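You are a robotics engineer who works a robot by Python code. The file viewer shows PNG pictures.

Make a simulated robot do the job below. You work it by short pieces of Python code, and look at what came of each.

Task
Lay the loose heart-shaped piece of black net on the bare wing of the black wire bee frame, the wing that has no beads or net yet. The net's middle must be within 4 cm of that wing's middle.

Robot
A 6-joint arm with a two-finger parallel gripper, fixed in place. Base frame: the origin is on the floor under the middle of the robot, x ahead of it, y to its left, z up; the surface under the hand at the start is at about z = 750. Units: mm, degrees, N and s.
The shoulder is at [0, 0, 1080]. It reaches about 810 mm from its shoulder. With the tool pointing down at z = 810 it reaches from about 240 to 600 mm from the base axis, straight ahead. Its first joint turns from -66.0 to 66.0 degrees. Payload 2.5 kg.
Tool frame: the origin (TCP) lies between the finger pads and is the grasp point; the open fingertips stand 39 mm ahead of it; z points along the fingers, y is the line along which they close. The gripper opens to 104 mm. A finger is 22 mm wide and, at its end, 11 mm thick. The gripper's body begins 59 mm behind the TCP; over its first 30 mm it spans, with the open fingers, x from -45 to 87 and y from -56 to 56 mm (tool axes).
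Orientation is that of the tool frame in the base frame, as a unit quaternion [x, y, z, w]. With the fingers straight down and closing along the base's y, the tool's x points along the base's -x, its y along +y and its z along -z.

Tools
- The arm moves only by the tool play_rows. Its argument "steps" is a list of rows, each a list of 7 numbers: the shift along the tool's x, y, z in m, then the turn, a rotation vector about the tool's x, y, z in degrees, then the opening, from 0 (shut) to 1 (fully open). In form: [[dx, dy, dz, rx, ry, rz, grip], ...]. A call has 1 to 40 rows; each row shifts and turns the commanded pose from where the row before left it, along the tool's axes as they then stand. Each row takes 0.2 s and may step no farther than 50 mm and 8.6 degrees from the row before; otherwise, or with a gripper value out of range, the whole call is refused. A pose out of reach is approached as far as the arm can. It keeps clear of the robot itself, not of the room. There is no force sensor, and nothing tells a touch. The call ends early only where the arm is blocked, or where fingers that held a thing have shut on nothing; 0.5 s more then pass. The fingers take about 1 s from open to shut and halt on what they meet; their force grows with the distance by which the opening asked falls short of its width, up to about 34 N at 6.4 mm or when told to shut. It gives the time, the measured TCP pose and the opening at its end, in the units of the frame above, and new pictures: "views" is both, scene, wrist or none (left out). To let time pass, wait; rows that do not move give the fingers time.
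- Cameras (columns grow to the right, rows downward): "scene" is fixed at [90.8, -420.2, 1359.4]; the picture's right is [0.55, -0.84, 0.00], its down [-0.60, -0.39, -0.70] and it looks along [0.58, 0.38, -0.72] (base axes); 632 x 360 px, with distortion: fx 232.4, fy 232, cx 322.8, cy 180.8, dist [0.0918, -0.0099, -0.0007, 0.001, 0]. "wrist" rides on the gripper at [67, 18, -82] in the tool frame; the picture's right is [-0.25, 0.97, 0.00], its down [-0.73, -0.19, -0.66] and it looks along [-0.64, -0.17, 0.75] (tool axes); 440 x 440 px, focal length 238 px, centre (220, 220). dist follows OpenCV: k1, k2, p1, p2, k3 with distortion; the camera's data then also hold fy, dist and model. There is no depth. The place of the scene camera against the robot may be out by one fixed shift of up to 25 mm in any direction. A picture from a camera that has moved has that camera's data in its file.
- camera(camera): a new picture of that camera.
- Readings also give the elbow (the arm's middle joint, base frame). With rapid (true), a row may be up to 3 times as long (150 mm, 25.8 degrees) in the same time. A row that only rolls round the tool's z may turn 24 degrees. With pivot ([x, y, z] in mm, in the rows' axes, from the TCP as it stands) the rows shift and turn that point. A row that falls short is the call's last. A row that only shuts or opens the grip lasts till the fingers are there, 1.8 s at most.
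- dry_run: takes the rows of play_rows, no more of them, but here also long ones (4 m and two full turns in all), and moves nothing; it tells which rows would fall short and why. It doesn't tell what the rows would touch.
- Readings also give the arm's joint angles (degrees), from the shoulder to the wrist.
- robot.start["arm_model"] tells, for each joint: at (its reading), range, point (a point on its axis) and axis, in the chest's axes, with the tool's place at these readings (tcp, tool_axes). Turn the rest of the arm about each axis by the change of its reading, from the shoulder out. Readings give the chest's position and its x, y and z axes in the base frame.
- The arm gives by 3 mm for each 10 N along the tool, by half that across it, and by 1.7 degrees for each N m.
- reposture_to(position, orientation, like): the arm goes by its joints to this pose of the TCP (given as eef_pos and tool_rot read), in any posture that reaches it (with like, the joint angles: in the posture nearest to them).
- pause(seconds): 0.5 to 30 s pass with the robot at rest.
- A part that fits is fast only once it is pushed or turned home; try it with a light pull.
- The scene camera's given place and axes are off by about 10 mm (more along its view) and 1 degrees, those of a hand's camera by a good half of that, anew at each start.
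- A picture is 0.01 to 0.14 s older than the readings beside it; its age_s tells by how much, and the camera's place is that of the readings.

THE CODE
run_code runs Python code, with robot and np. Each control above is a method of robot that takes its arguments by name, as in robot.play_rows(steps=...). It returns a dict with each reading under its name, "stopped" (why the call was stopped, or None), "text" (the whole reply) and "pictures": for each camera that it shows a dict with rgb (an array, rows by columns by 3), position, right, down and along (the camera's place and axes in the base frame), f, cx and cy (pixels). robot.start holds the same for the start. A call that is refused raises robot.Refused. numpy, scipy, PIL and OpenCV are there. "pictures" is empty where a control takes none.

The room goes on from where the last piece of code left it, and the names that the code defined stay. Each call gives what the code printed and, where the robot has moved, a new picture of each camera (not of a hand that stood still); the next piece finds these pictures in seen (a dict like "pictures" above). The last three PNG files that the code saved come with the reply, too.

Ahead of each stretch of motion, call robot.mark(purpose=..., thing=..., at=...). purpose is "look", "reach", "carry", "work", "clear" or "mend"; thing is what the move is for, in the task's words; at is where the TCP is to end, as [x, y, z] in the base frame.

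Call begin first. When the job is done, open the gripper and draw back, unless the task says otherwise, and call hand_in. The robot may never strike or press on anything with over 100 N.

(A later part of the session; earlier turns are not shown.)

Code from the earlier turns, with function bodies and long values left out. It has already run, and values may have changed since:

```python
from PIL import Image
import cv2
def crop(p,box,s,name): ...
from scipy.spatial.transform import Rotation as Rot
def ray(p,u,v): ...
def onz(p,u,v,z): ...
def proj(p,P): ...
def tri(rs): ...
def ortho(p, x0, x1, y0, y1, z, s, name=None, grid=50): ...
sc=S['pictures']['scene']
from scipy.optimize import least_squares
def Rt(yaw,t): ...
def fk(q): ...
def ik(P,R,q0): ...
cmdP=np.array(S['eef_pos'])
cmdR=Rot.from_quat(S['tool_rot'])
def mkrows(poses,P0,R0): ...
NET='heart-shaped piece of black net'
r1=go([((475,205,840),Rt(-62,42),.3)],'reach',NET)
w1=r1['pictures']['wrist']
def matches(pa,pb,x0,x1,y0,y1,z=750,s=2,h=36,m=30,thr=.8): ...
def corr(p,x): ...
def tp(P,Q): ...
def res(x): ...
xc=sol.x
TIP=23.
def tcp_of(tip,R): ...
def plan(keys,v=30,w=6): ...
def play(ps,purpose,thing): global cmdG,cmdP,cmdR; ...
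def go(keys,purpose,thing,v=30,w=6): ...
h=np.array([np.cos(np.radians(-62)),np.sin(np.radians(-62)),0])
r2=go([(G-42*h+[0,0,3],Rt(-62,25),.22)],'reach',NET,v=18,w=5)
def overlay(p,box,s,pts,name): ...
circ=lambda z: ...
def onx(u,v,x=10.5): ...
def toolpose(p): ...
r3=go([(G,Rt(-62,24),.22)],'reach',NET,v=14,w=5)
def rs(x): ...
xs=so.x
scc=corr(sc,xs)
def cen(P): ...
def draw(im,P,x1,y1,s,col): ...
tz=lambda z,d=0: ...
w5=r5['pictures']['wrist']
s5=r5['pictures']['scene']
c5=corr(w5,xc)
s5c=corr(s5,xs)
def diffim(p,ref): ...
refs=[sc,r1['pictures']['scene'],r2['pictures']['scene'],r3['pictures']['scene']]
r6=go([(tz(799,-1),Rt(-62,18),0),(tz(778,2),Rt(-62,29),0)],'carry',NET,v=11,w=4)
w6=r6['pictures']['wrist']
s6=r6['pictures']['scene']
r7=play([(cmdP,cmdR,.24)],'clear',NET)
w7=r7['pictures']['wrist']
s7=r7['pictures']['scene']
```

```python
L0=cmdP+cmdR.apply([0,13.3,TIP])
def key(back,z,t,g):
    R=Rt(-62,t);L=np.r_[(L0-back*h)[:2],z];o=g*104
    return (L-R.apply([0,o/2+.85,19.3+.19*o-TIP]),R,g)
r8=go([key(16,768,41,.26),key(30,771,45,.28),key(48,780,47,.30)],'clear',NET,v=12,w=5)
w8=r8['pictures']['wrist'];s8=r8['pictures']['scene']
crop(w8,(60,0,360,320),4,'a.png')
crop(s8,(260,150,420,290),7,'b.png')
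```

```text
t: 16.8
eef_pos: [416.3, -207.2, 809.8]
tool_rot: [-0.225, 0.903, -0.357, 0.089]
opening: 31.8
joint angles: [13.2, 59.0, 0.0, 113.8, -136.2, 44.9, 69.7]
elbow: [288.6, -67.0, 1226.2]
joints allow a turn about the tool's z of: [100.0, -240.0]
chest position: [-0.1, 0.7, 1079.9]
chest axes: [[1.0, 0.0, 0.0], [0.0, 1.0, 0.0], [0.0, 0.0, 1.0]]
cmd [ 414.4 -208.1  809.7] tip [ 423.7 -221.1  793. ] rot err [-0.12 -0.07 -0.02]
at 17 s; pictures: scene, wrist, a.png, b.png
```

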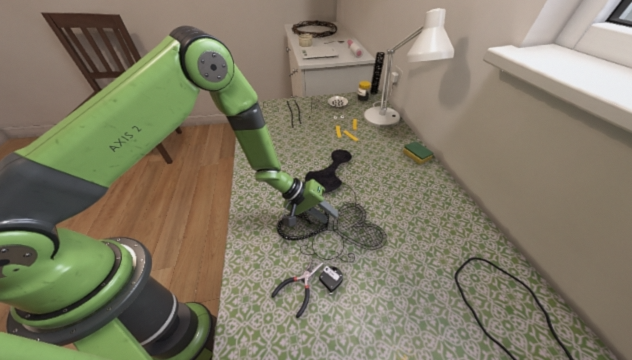

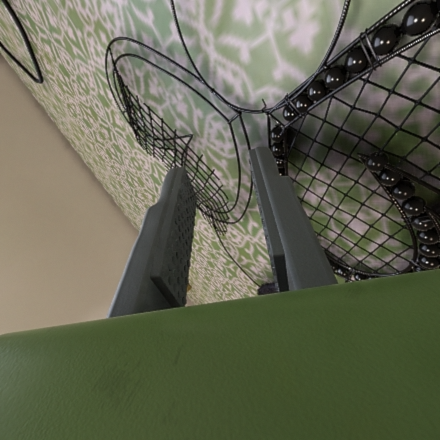

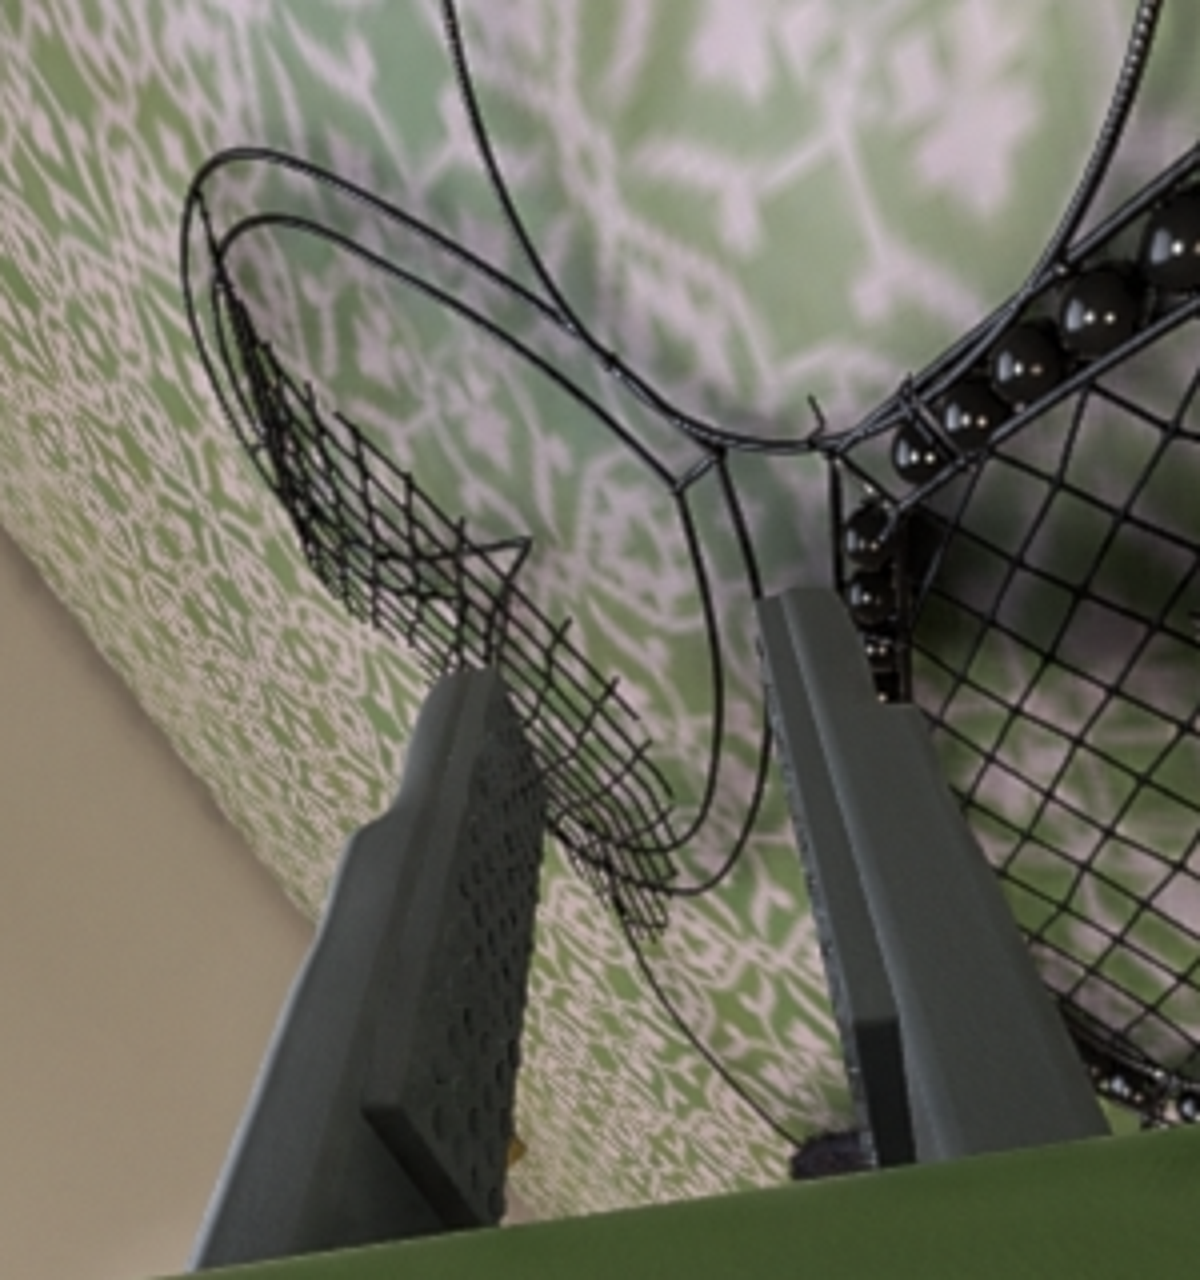

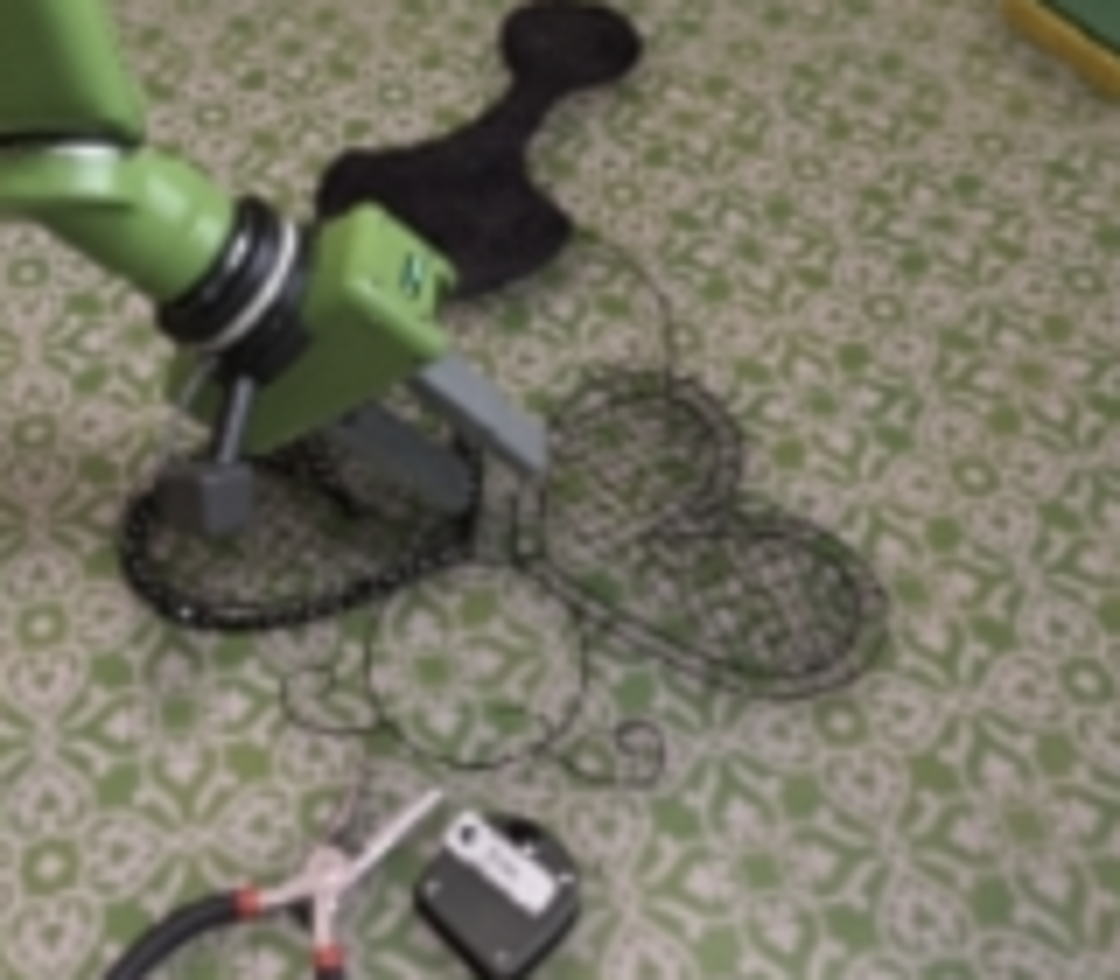

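```python
w9=robot.camera(camera='wrist')['pictures']['wrist'];s9=robot.camera(camera='scene')['pictures']['scene']
crop(w9,(90,30,280,250),6,'a.png')
crop(diffim(s9,refs),(310,180,400,265),11,'b.png')
c9=corr(w9,xc);s9c=corr(s9,xs)
for uv in[(60+615/4,680/4),(60+650/4,742/4),(60+570/4,622/4),(60+463/4,520/4),(60+410/4,475/4)]:
    print([(z,onz(c9,*uv,z)[:2].round(0).tolist(),((proj(s9c,onz(c9,*uv,z)+[-3,7,0])-[310,180])*11).round(0).tolist()) for z in(755,765,775)])
```

```text
[(755, [471.0, -254.0], [387.0, 428.0]), (765, [458.0, -247.0], [343.0, 428.0]), (775, [445.0, -240.0], [297.0, 428.0])]
[(755, [481.0, -243.0], [371.0, 387.0]), (765, [467.0, -237.0], [328.0, 390.0]), (775, [453.0, -231.0], [285.0, 393.0])]
[(755, [464.0, -267.0], [416.0, 466.0]), (765, [452.0, -259.0], [369.0, 463.0]), (775, [439.0, -250.0], [321.0, 459.0])]
[(755, [458.0, -297.0], [502.0, 533.0]), (765, [446.0, -286.0], [448.0, 525.0]), (775, [434.0, -275.0], [391.0, 516.0])]
[(755, [457.0, -313.0], [551.0, 565.0]), (765, [445.0, -300.0], [491.0, 554.0]), (775, [433.0, -287.0], [431.0, 542.0])]
at 17 s; pictures: a.png, b.png
```

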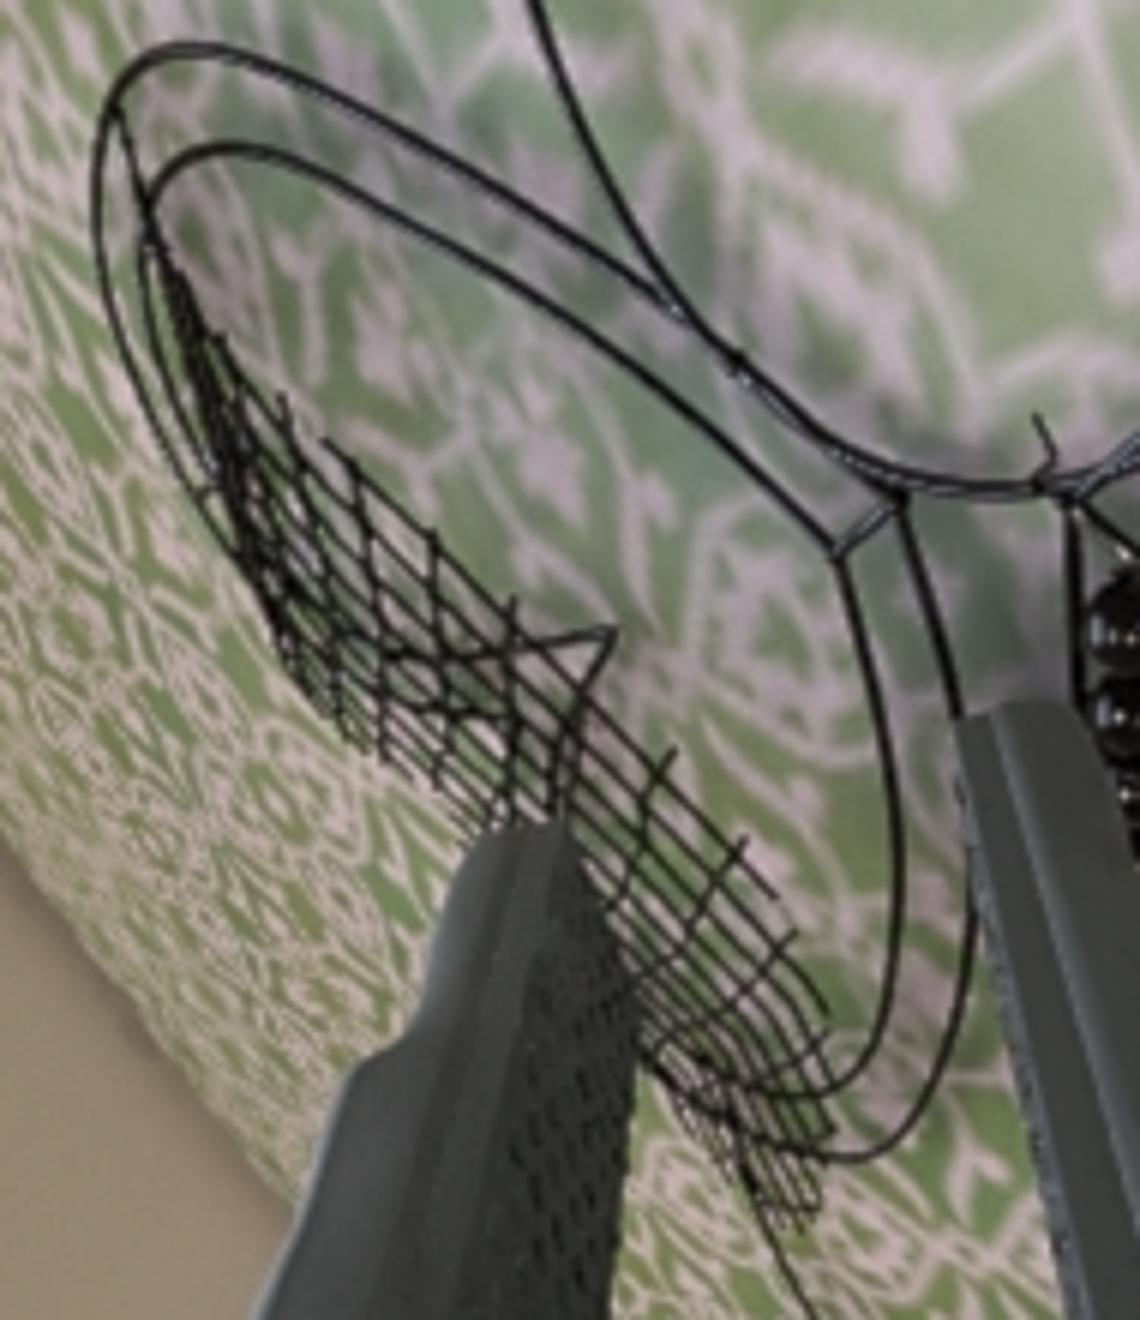

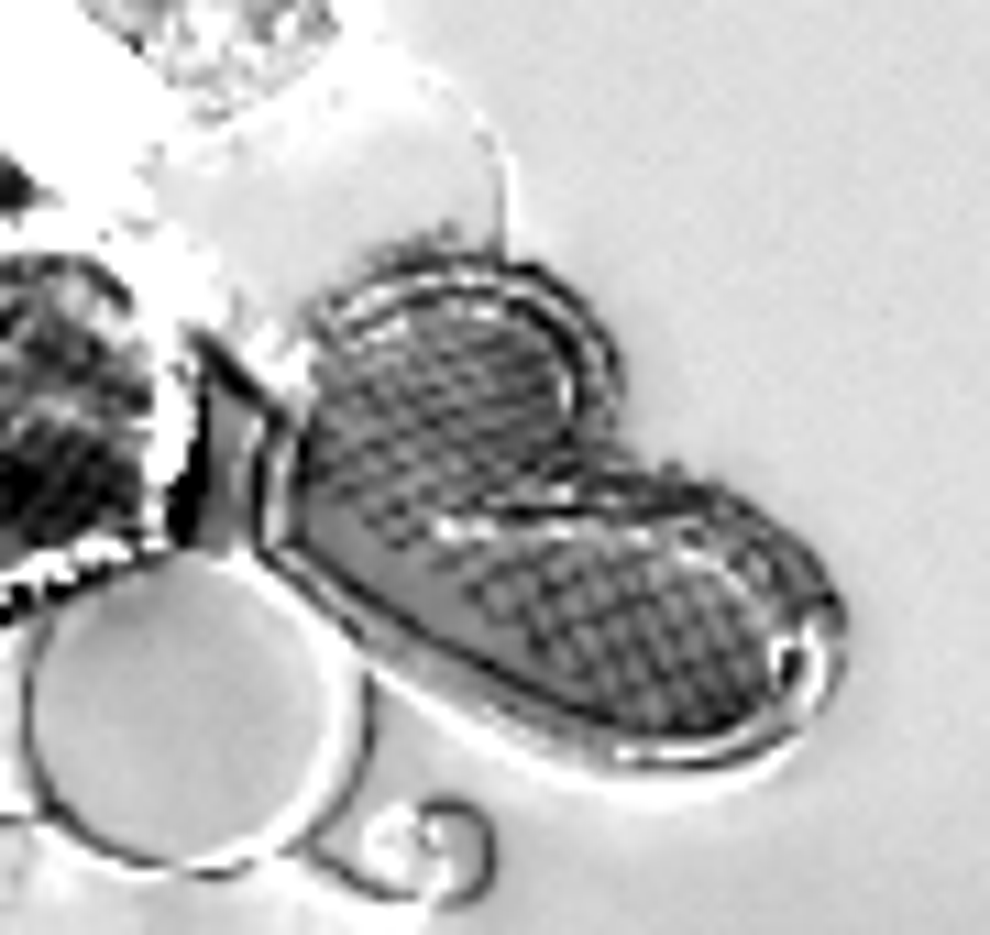

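```python
# grid: i along the long edge (0 = cross line at the point, rising toward the big lobe), j away from the near edge
obs={(0,0):(738,857),(0,1):(712,893),(0,2):(690,925),(0,3):(670,950),(0,4):(650,972),(1,0):(660,777),(1,1):(648,815),(1,2):(635,850),(1,3):(622,885),(-1,1):(775,955),(-1,2):(752,980),(-1,3):(728,1003),(-1,4):(706,1020),(-1,5):(685,1033),(-1,6):(665,1043),(-2,2):(806,1050),(-2,3):(778,1065),(3,0):(513,620),(3,1):(512,680),(3,2):(512,725),(4,0):(433,545),(4,1):(435,600),(4,2):(438,645),(5,0):(358,472),(5,1):(368,535)}
IJ=np.array(list(obs));UV=np.array(list(obs.values()))/6+[90,30]
def gp(x,IJ,s=9.): return Rot.from_rotvec(x[3:6]).apply(np.c_[IJ[:,1]*s,-IJ[:,0]*s,0*IJ[:,0]])+x[:3]
so=least_squares(lambda x:(proj(c9,gp(x,IJ))-UV).ravel(),[430,-240,785,0,0,-.2]);print(so.x[:3].round(1),np.degrees(so.x[3:]).round(1),np.abs(so.fun).mean())
print(gp(so.x,np.array([[0,0],[5,0],[-2,3],[-2,9],[0,11],[3,11],[4,8]])).round(1))
def rotcrop(p,box,s,ang,name):
    im=Image.fromarray(np.asarray(p['rgb']).astype(np.uint8)).crop(box);im=im.resize((im.width*s,im.height*s),Image.LANCZOS)
    im=Image.fromarray((255*(np.array(im)/255.)**.6).astype(np.uint8));im.rotate(ang,expand=True,resample=Image.BICUBIC).save(name)
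rotcrop(w7,(135,5,290,290),5,-90,'a.png')
rotcrop(w9,(95,30,200,180),9,-90,'b.png')
rotcrop(w9,(180,150,260,250),12,-90,'c.png')
```

```text
[ 423.1 -227.   793.4] [ -1.8   9.6 -22.2] 0.8049199405108474
[[ 423.1 -227.   793.4]
 [ 406.3 -268.6  796.2]
 [ 454.4 -220.5  788. ]
 [ 503.7 -240.9  779.5]
 [ 513.4 -264.4  777.8]
 [ 503.4 -289.4  779.5]
 [ 475.4 -287.5  784.3]]
at 17 s; pictures: a.png, b.png, c.png
```

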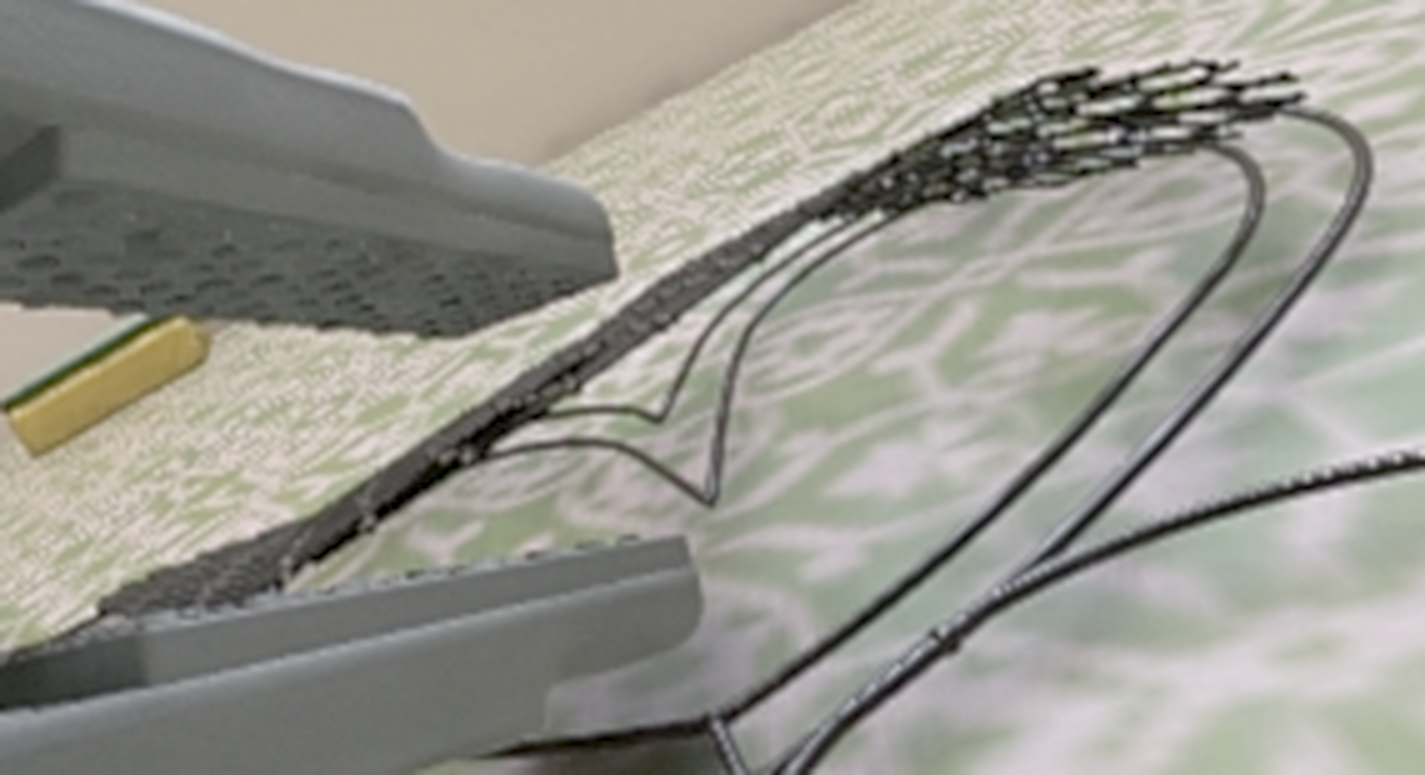

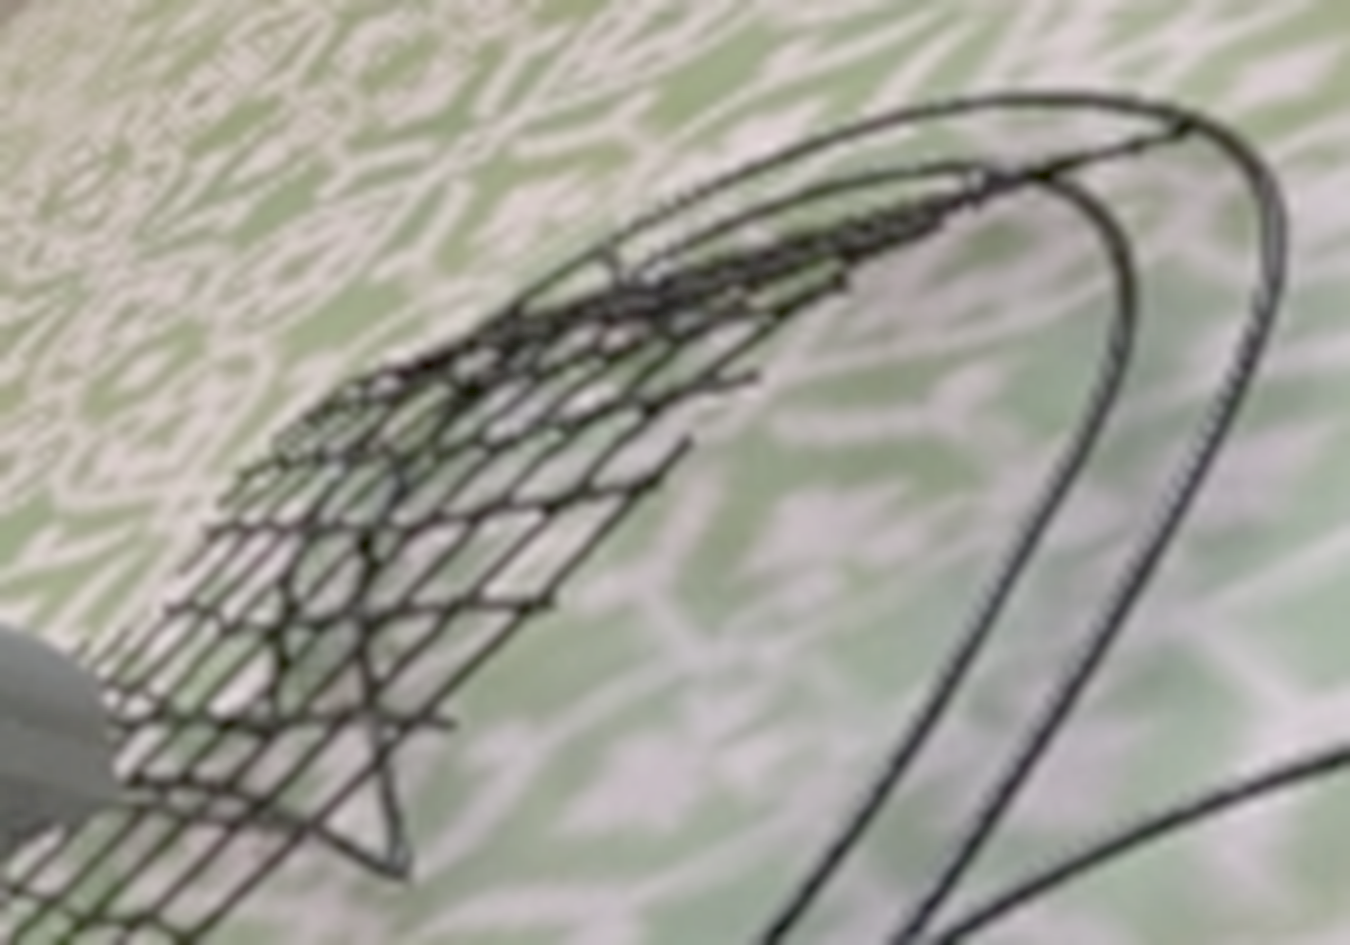

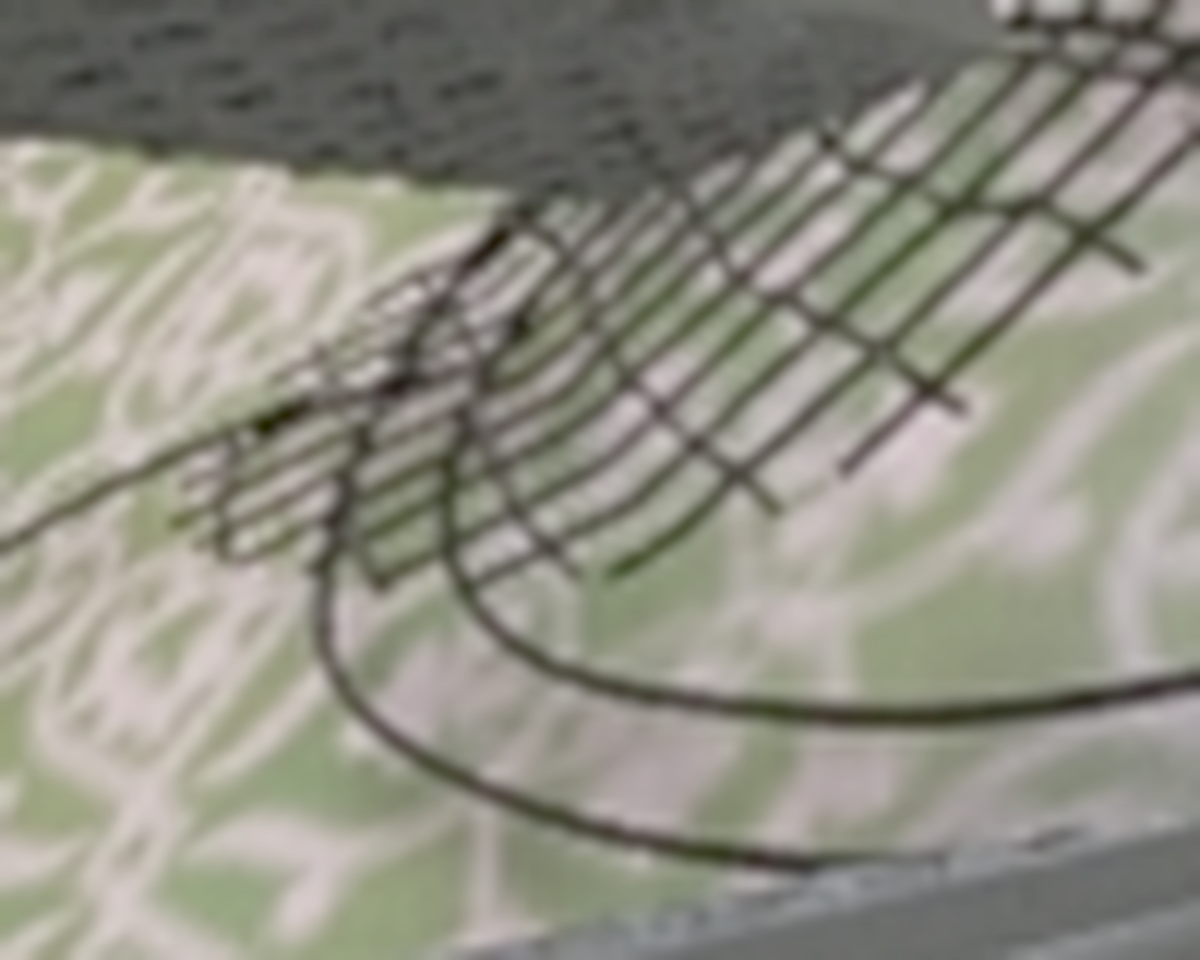

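```python
c7=corr(w7,xc);c6=corr(w6,xc)
print(c7['position'],c9['position'])
for n,u7,u9 in[('inner notch',(80+624/4,592/4),(60+529/4,540/4)),('inner root',(80+798/4,586/4),(60+680/4,488/4)),('outer root',(80+860/4,557/4),(60+720/4,448/4))]:
    print(n,tri([ray(c7,*u7),ray(c9,*u9)]))
m=matches(c9,s9c,300,560,-420,-200,s=2,h=30,m=24,thr=.55)
print(len(m),np.median([b-a for _,_,a,b,_ in m],0))
off=np.median([b-a for _,_,a,b,_ in m],0)
Image.fromarray(np.hstack([ortho(c9,380,570,-400,-180,752,3,None,50),ortho(s9c,380,570,-400,-180,752,3,None,50)])).save('a.png')
# spacing from the spool view
b=corr(w1,xc)
pts=[(893,503),(915,433),(932,372),(950,310),(968,243),(990,183),(1018,122)]
Q=np.array([onz(b,*proj(w1,[570-r/8,190-(c-720)/8,780]),778) for c,r in pts]);print(np.linalg.norm(np.diff(Q,axis=0),axis=1))
ortho(corr(diffim(s9,refs),xs),380,570,-400,-180,765,5,'b.png',50)
d=diffim(s9,[s7]);crop(d,(310,180,400,265),9,'c.png')
```

```text
[ 341.10864827 -199.59287088  818.78257315] [ 328.19721937 -175.34038012  863.26847327]
inner notch (array([ 449.53579796, -277.28979439,  756.9103272 ]), [np.float64(0.2506380072973831), np.float64(0.2506380072973313)])
inner root (array([ 419.52555786, -245.83260903,  757.70671217]), [np.float64(0.7114419677739848), np.float64(0.7114419677740641)])
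outer root (array([ 409.15100398, -239.51247896,  758.56900807]), [np.float64(0.45911455940951745), np.float64(0.45911455940940155)])
58 [1.20090532 1.44796324 0.        ]
[9.24363443 7.96114206 8.09715442 8.68286946 7.97184018 8.34915701]
at 17 s; pictures: a.png, b.png, c.png
```

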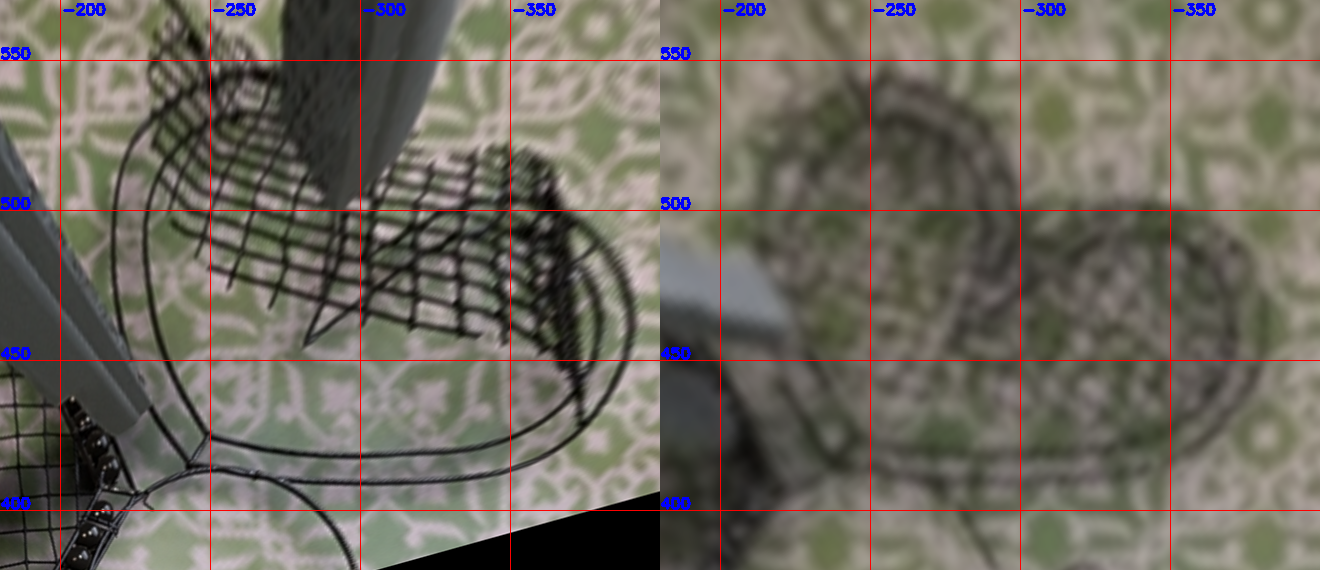

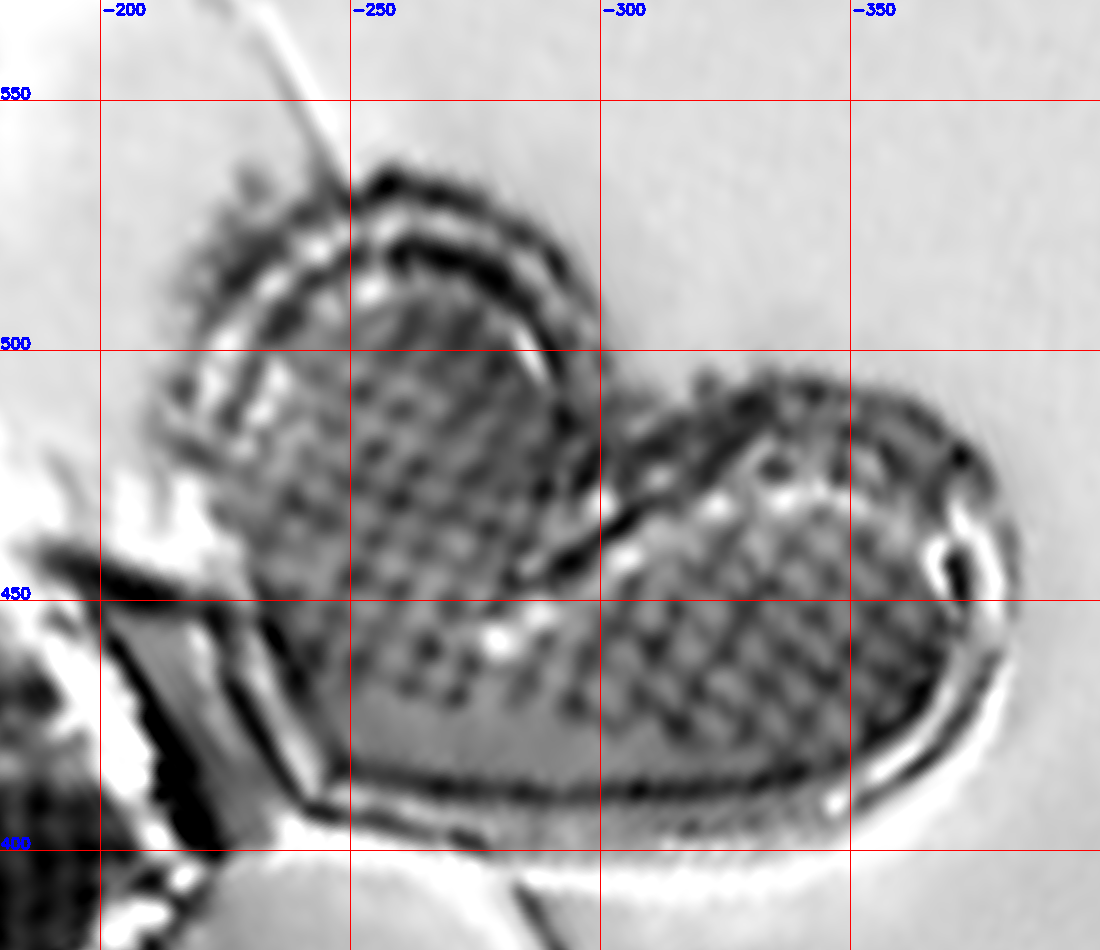

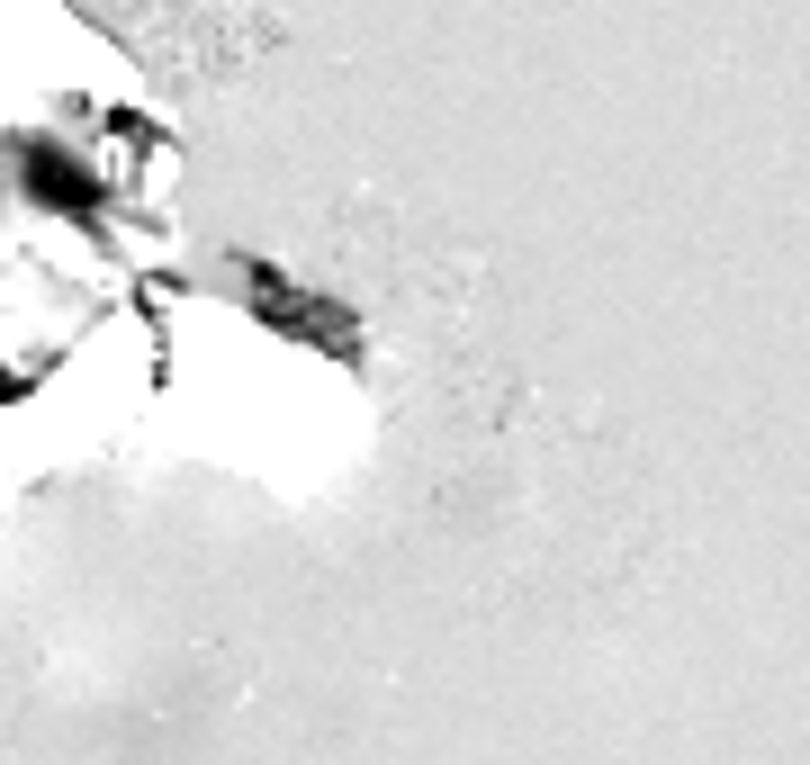

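```python
o7,d1=ray(c7,80+410/4,555/4);_,d2=ray(c7,80+640/4,885/4)
n=np.cross(d1,d2);n/=np.linalg.norm(n)*np.sign(n[2]);print('normal',n,'slope',np.degrees(np.arccos(n[2])),'dir',np.degrees(np.arctan2(n[1],n[0])))
def onpl(p,u,v):
    o,d=ray(p,u,v);return o+d*((o7-o)@n)/(d@n)
V=np.array([onpl(c9,*uv) for uv in UV])
for ij,v in zip(IJ,V): print(ij,v.round(1))
zpl=lambda x,y:o7[2]-(n[0]*(x-o7[0])+n[1]*(y-o7[1]))/n[2]
def orthopl(p,x0,x1,y0,y1,s):
    X,Y=np.meshgrid(np.arange(x1,x0,-1/s),np.arange(y1,y0,-1/s),indexing='ij')
    uv=proj(p,np.stack([X,Y,zpl(X,Y)],-1)).astype(np.float32)
    im=cv2.remap(np.asarray(p['rgb']).astype(np.uint8),uv[...,0]-.5,uv[...,1]-.5,cv2.INTER_CUBIC)
    for x in range(400,x1,50): r=int((x1-x)*s);cv2.line(im,(0,r),(9999,r),(255,0,0),1);cv2.putText(im,str(x),(0,r-2),0,.5,(0,0,255),2)
    for y in range(-350,y1,50): c=int((y1-y)*s);cv2.line(im,(c,0),(c,9999),(255,0,0),1);cv2.putText(im,str(y),(c+2,14),0,.5,(0,0,255),2)
    return im
Image.fromarray(np.hstack([orthopl(c9,390,560,-390,-190,3.6),orthopl(corr(diffim(s9,refs),xs),390,560,-390,-190,3.6)])).save('a.png')
Image.fromarray(np.hstack([ortho(c6,390,560,-390,-190,757,3.6),ortho(c9,390,560,-390,-190,757,3.6)])).save('b.png')
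Image.fromarray(np.hstack([ortho(c5,390,560,-390,-190,757,3.6),ortho(s9c,390,560,-390,-190,757,3.6)])).save('c.png')
print([(p,round(zpl(*p),1)) for p in[(525,-260),(520,-285),(500,-230),(490,-335)]])
```

```text
normal [ 0.30703836 -0.03506319  0.95105101] slope 18.001021162240765 dir -6.514845263684892
[0 0] [ 427.5 -229.1  789.8]
[0 1] [ 441.6 -235.4  785. ]
[0 2] [ 457.1 -242.1  779.8]
[0 3] [ 472.9 -249.2  774.4]
[0 4] [ 491.1 -257.7  768.2]
[1 0] [ 423.6 -238.5  790.7]
[1 1] [ 434.7 -243.   787. ]
[1 2] [ 447.5 -248.5  782.6]
[1 3] [ 463.1 -255.2  777.4]
[-1  1] [ 444.6 -226.7  784.4]
[-1  2] [ 458.3 -232.3  779.7]
[-1  3] [ 474.7 -239.1  774.2]
[-1  4] [ 491.2 -246.5  768.6]
[-1  5] [ 508.5 -254.6  762.7]
[-1  6] [ 526.6 -263.5  756.5]
[-2  2] [ 467.3 -224.7  777.1]
[-2  3] [ 483.4 -231.5  771.7]
[3 0] [ 415.2 -255.   792.8]
[3 1] [ 428.3 -260.7  788.4]
[3 2] [ 440.2 -265.6  784.4]
[4 0] [ 412.8 -264.6  793.2]
[4 1] [ 424.  -270.1  789.4]
[4 2] [ 434.6 -275.   785.8]
[5 0] [ 410.  -273.4  793.8]
[5 1] [ 421.3 -278.7  790. ]
[((525, -260), np.float64(757.2)), ((520, -285), np.float64(757.9)), ((500, -230), np.float64(766.4)), ((490, -335), np.float64(765.7))]
at 17 s; pictures: a.png, b.png, c.png
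```

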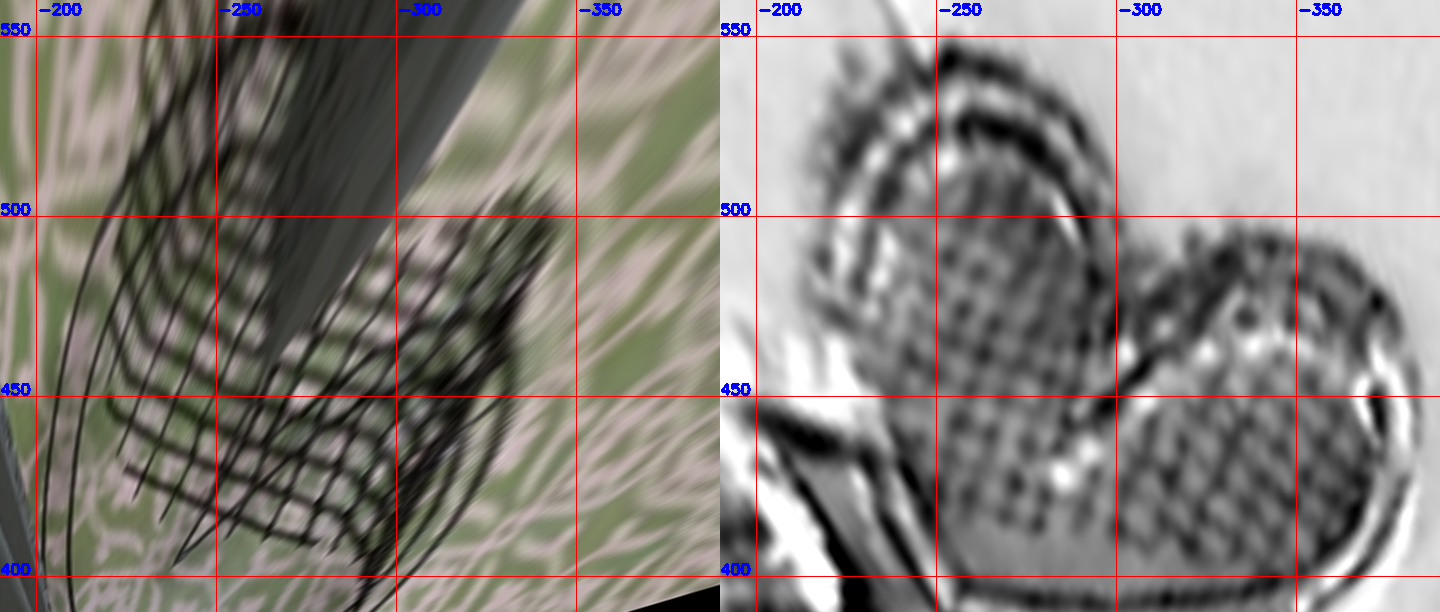

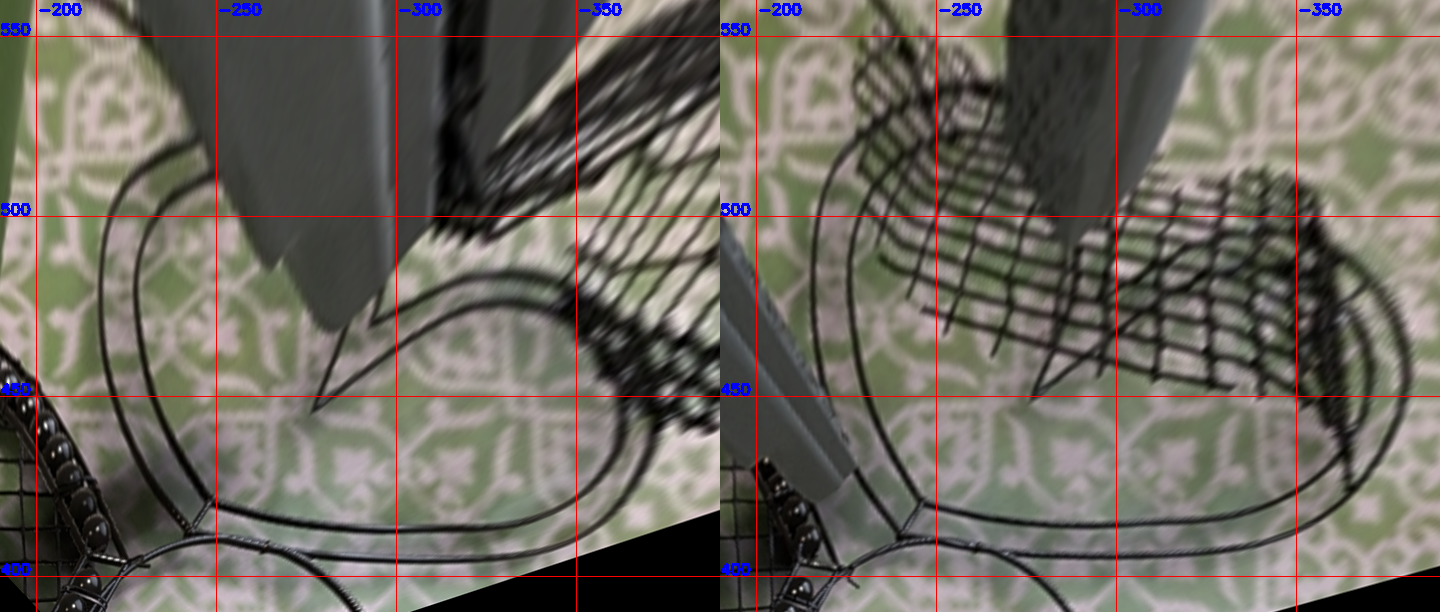

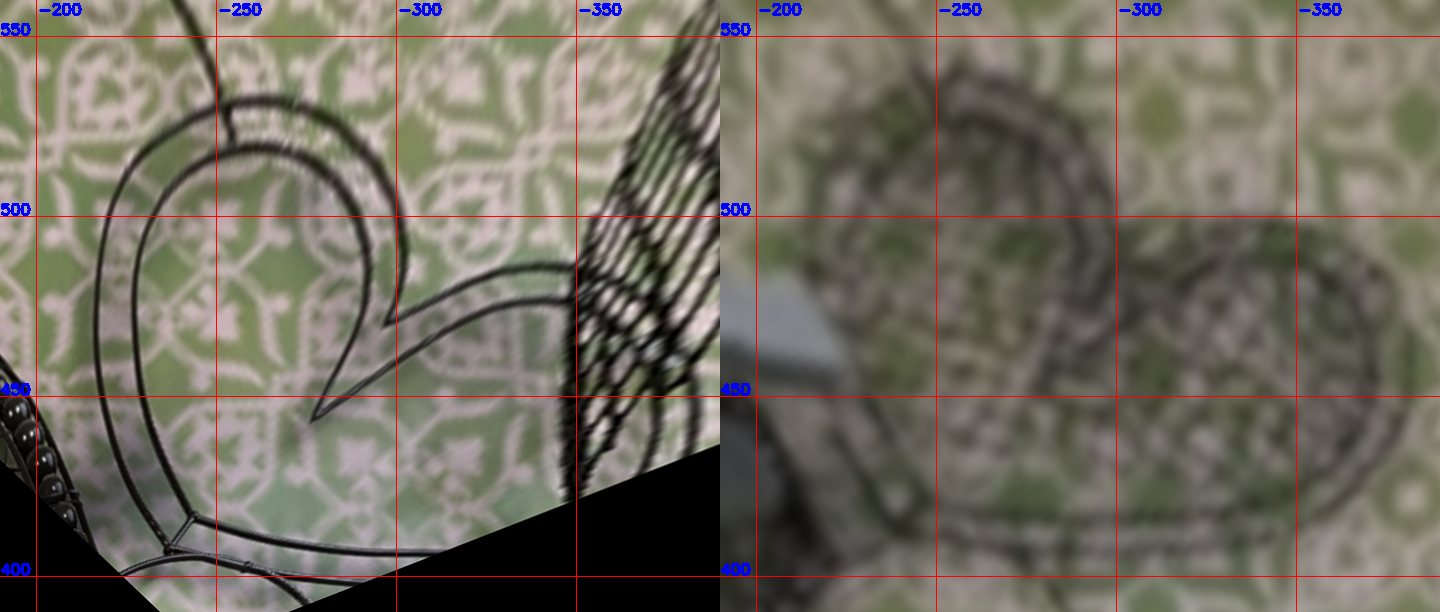

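```python
print(robot.pause(seconds=4)['text'])
w10=robot.camera(camera='wrist')['pictures']['wrist'];s10=robot.camera(camera='scene')['pictures']['scene']
g=lambda p:np.asarray(p['rgb']).mean(2)
q=dict(w10);q['rgb']=np.stack([g(w9),g(w10),g(w10)],-1)
crop(q,(90,30,280,250),5,'a.png')
crop(diffim(s10,[s9]),(310,180,400,265),9,'b.png')
rotcrop(w6,(125,5,270,200),7,-90,'c.png')
```

```text
t: 20.8
eef_pos: [416.4, -207.4, 809.8]
tool_rot: [-0.225, 0.903, -0.357, 0.089]
opening: 31.8
joint angles: [13.2, 59.0, 0.0, 113.8, -136.2, 44.9, 69.7]
elbow: [288.6, -67.0, 1226.2]
chest position: [-0.1, 0.7, 1079.9]
chest axes: [[1.0, 0.0, 0.0], [0.0, 1.0, 0.0], [0.0, 0.0, 1.0]]
at 21 s; pictures: scene, wrist, a.png, b.png, c.png
```

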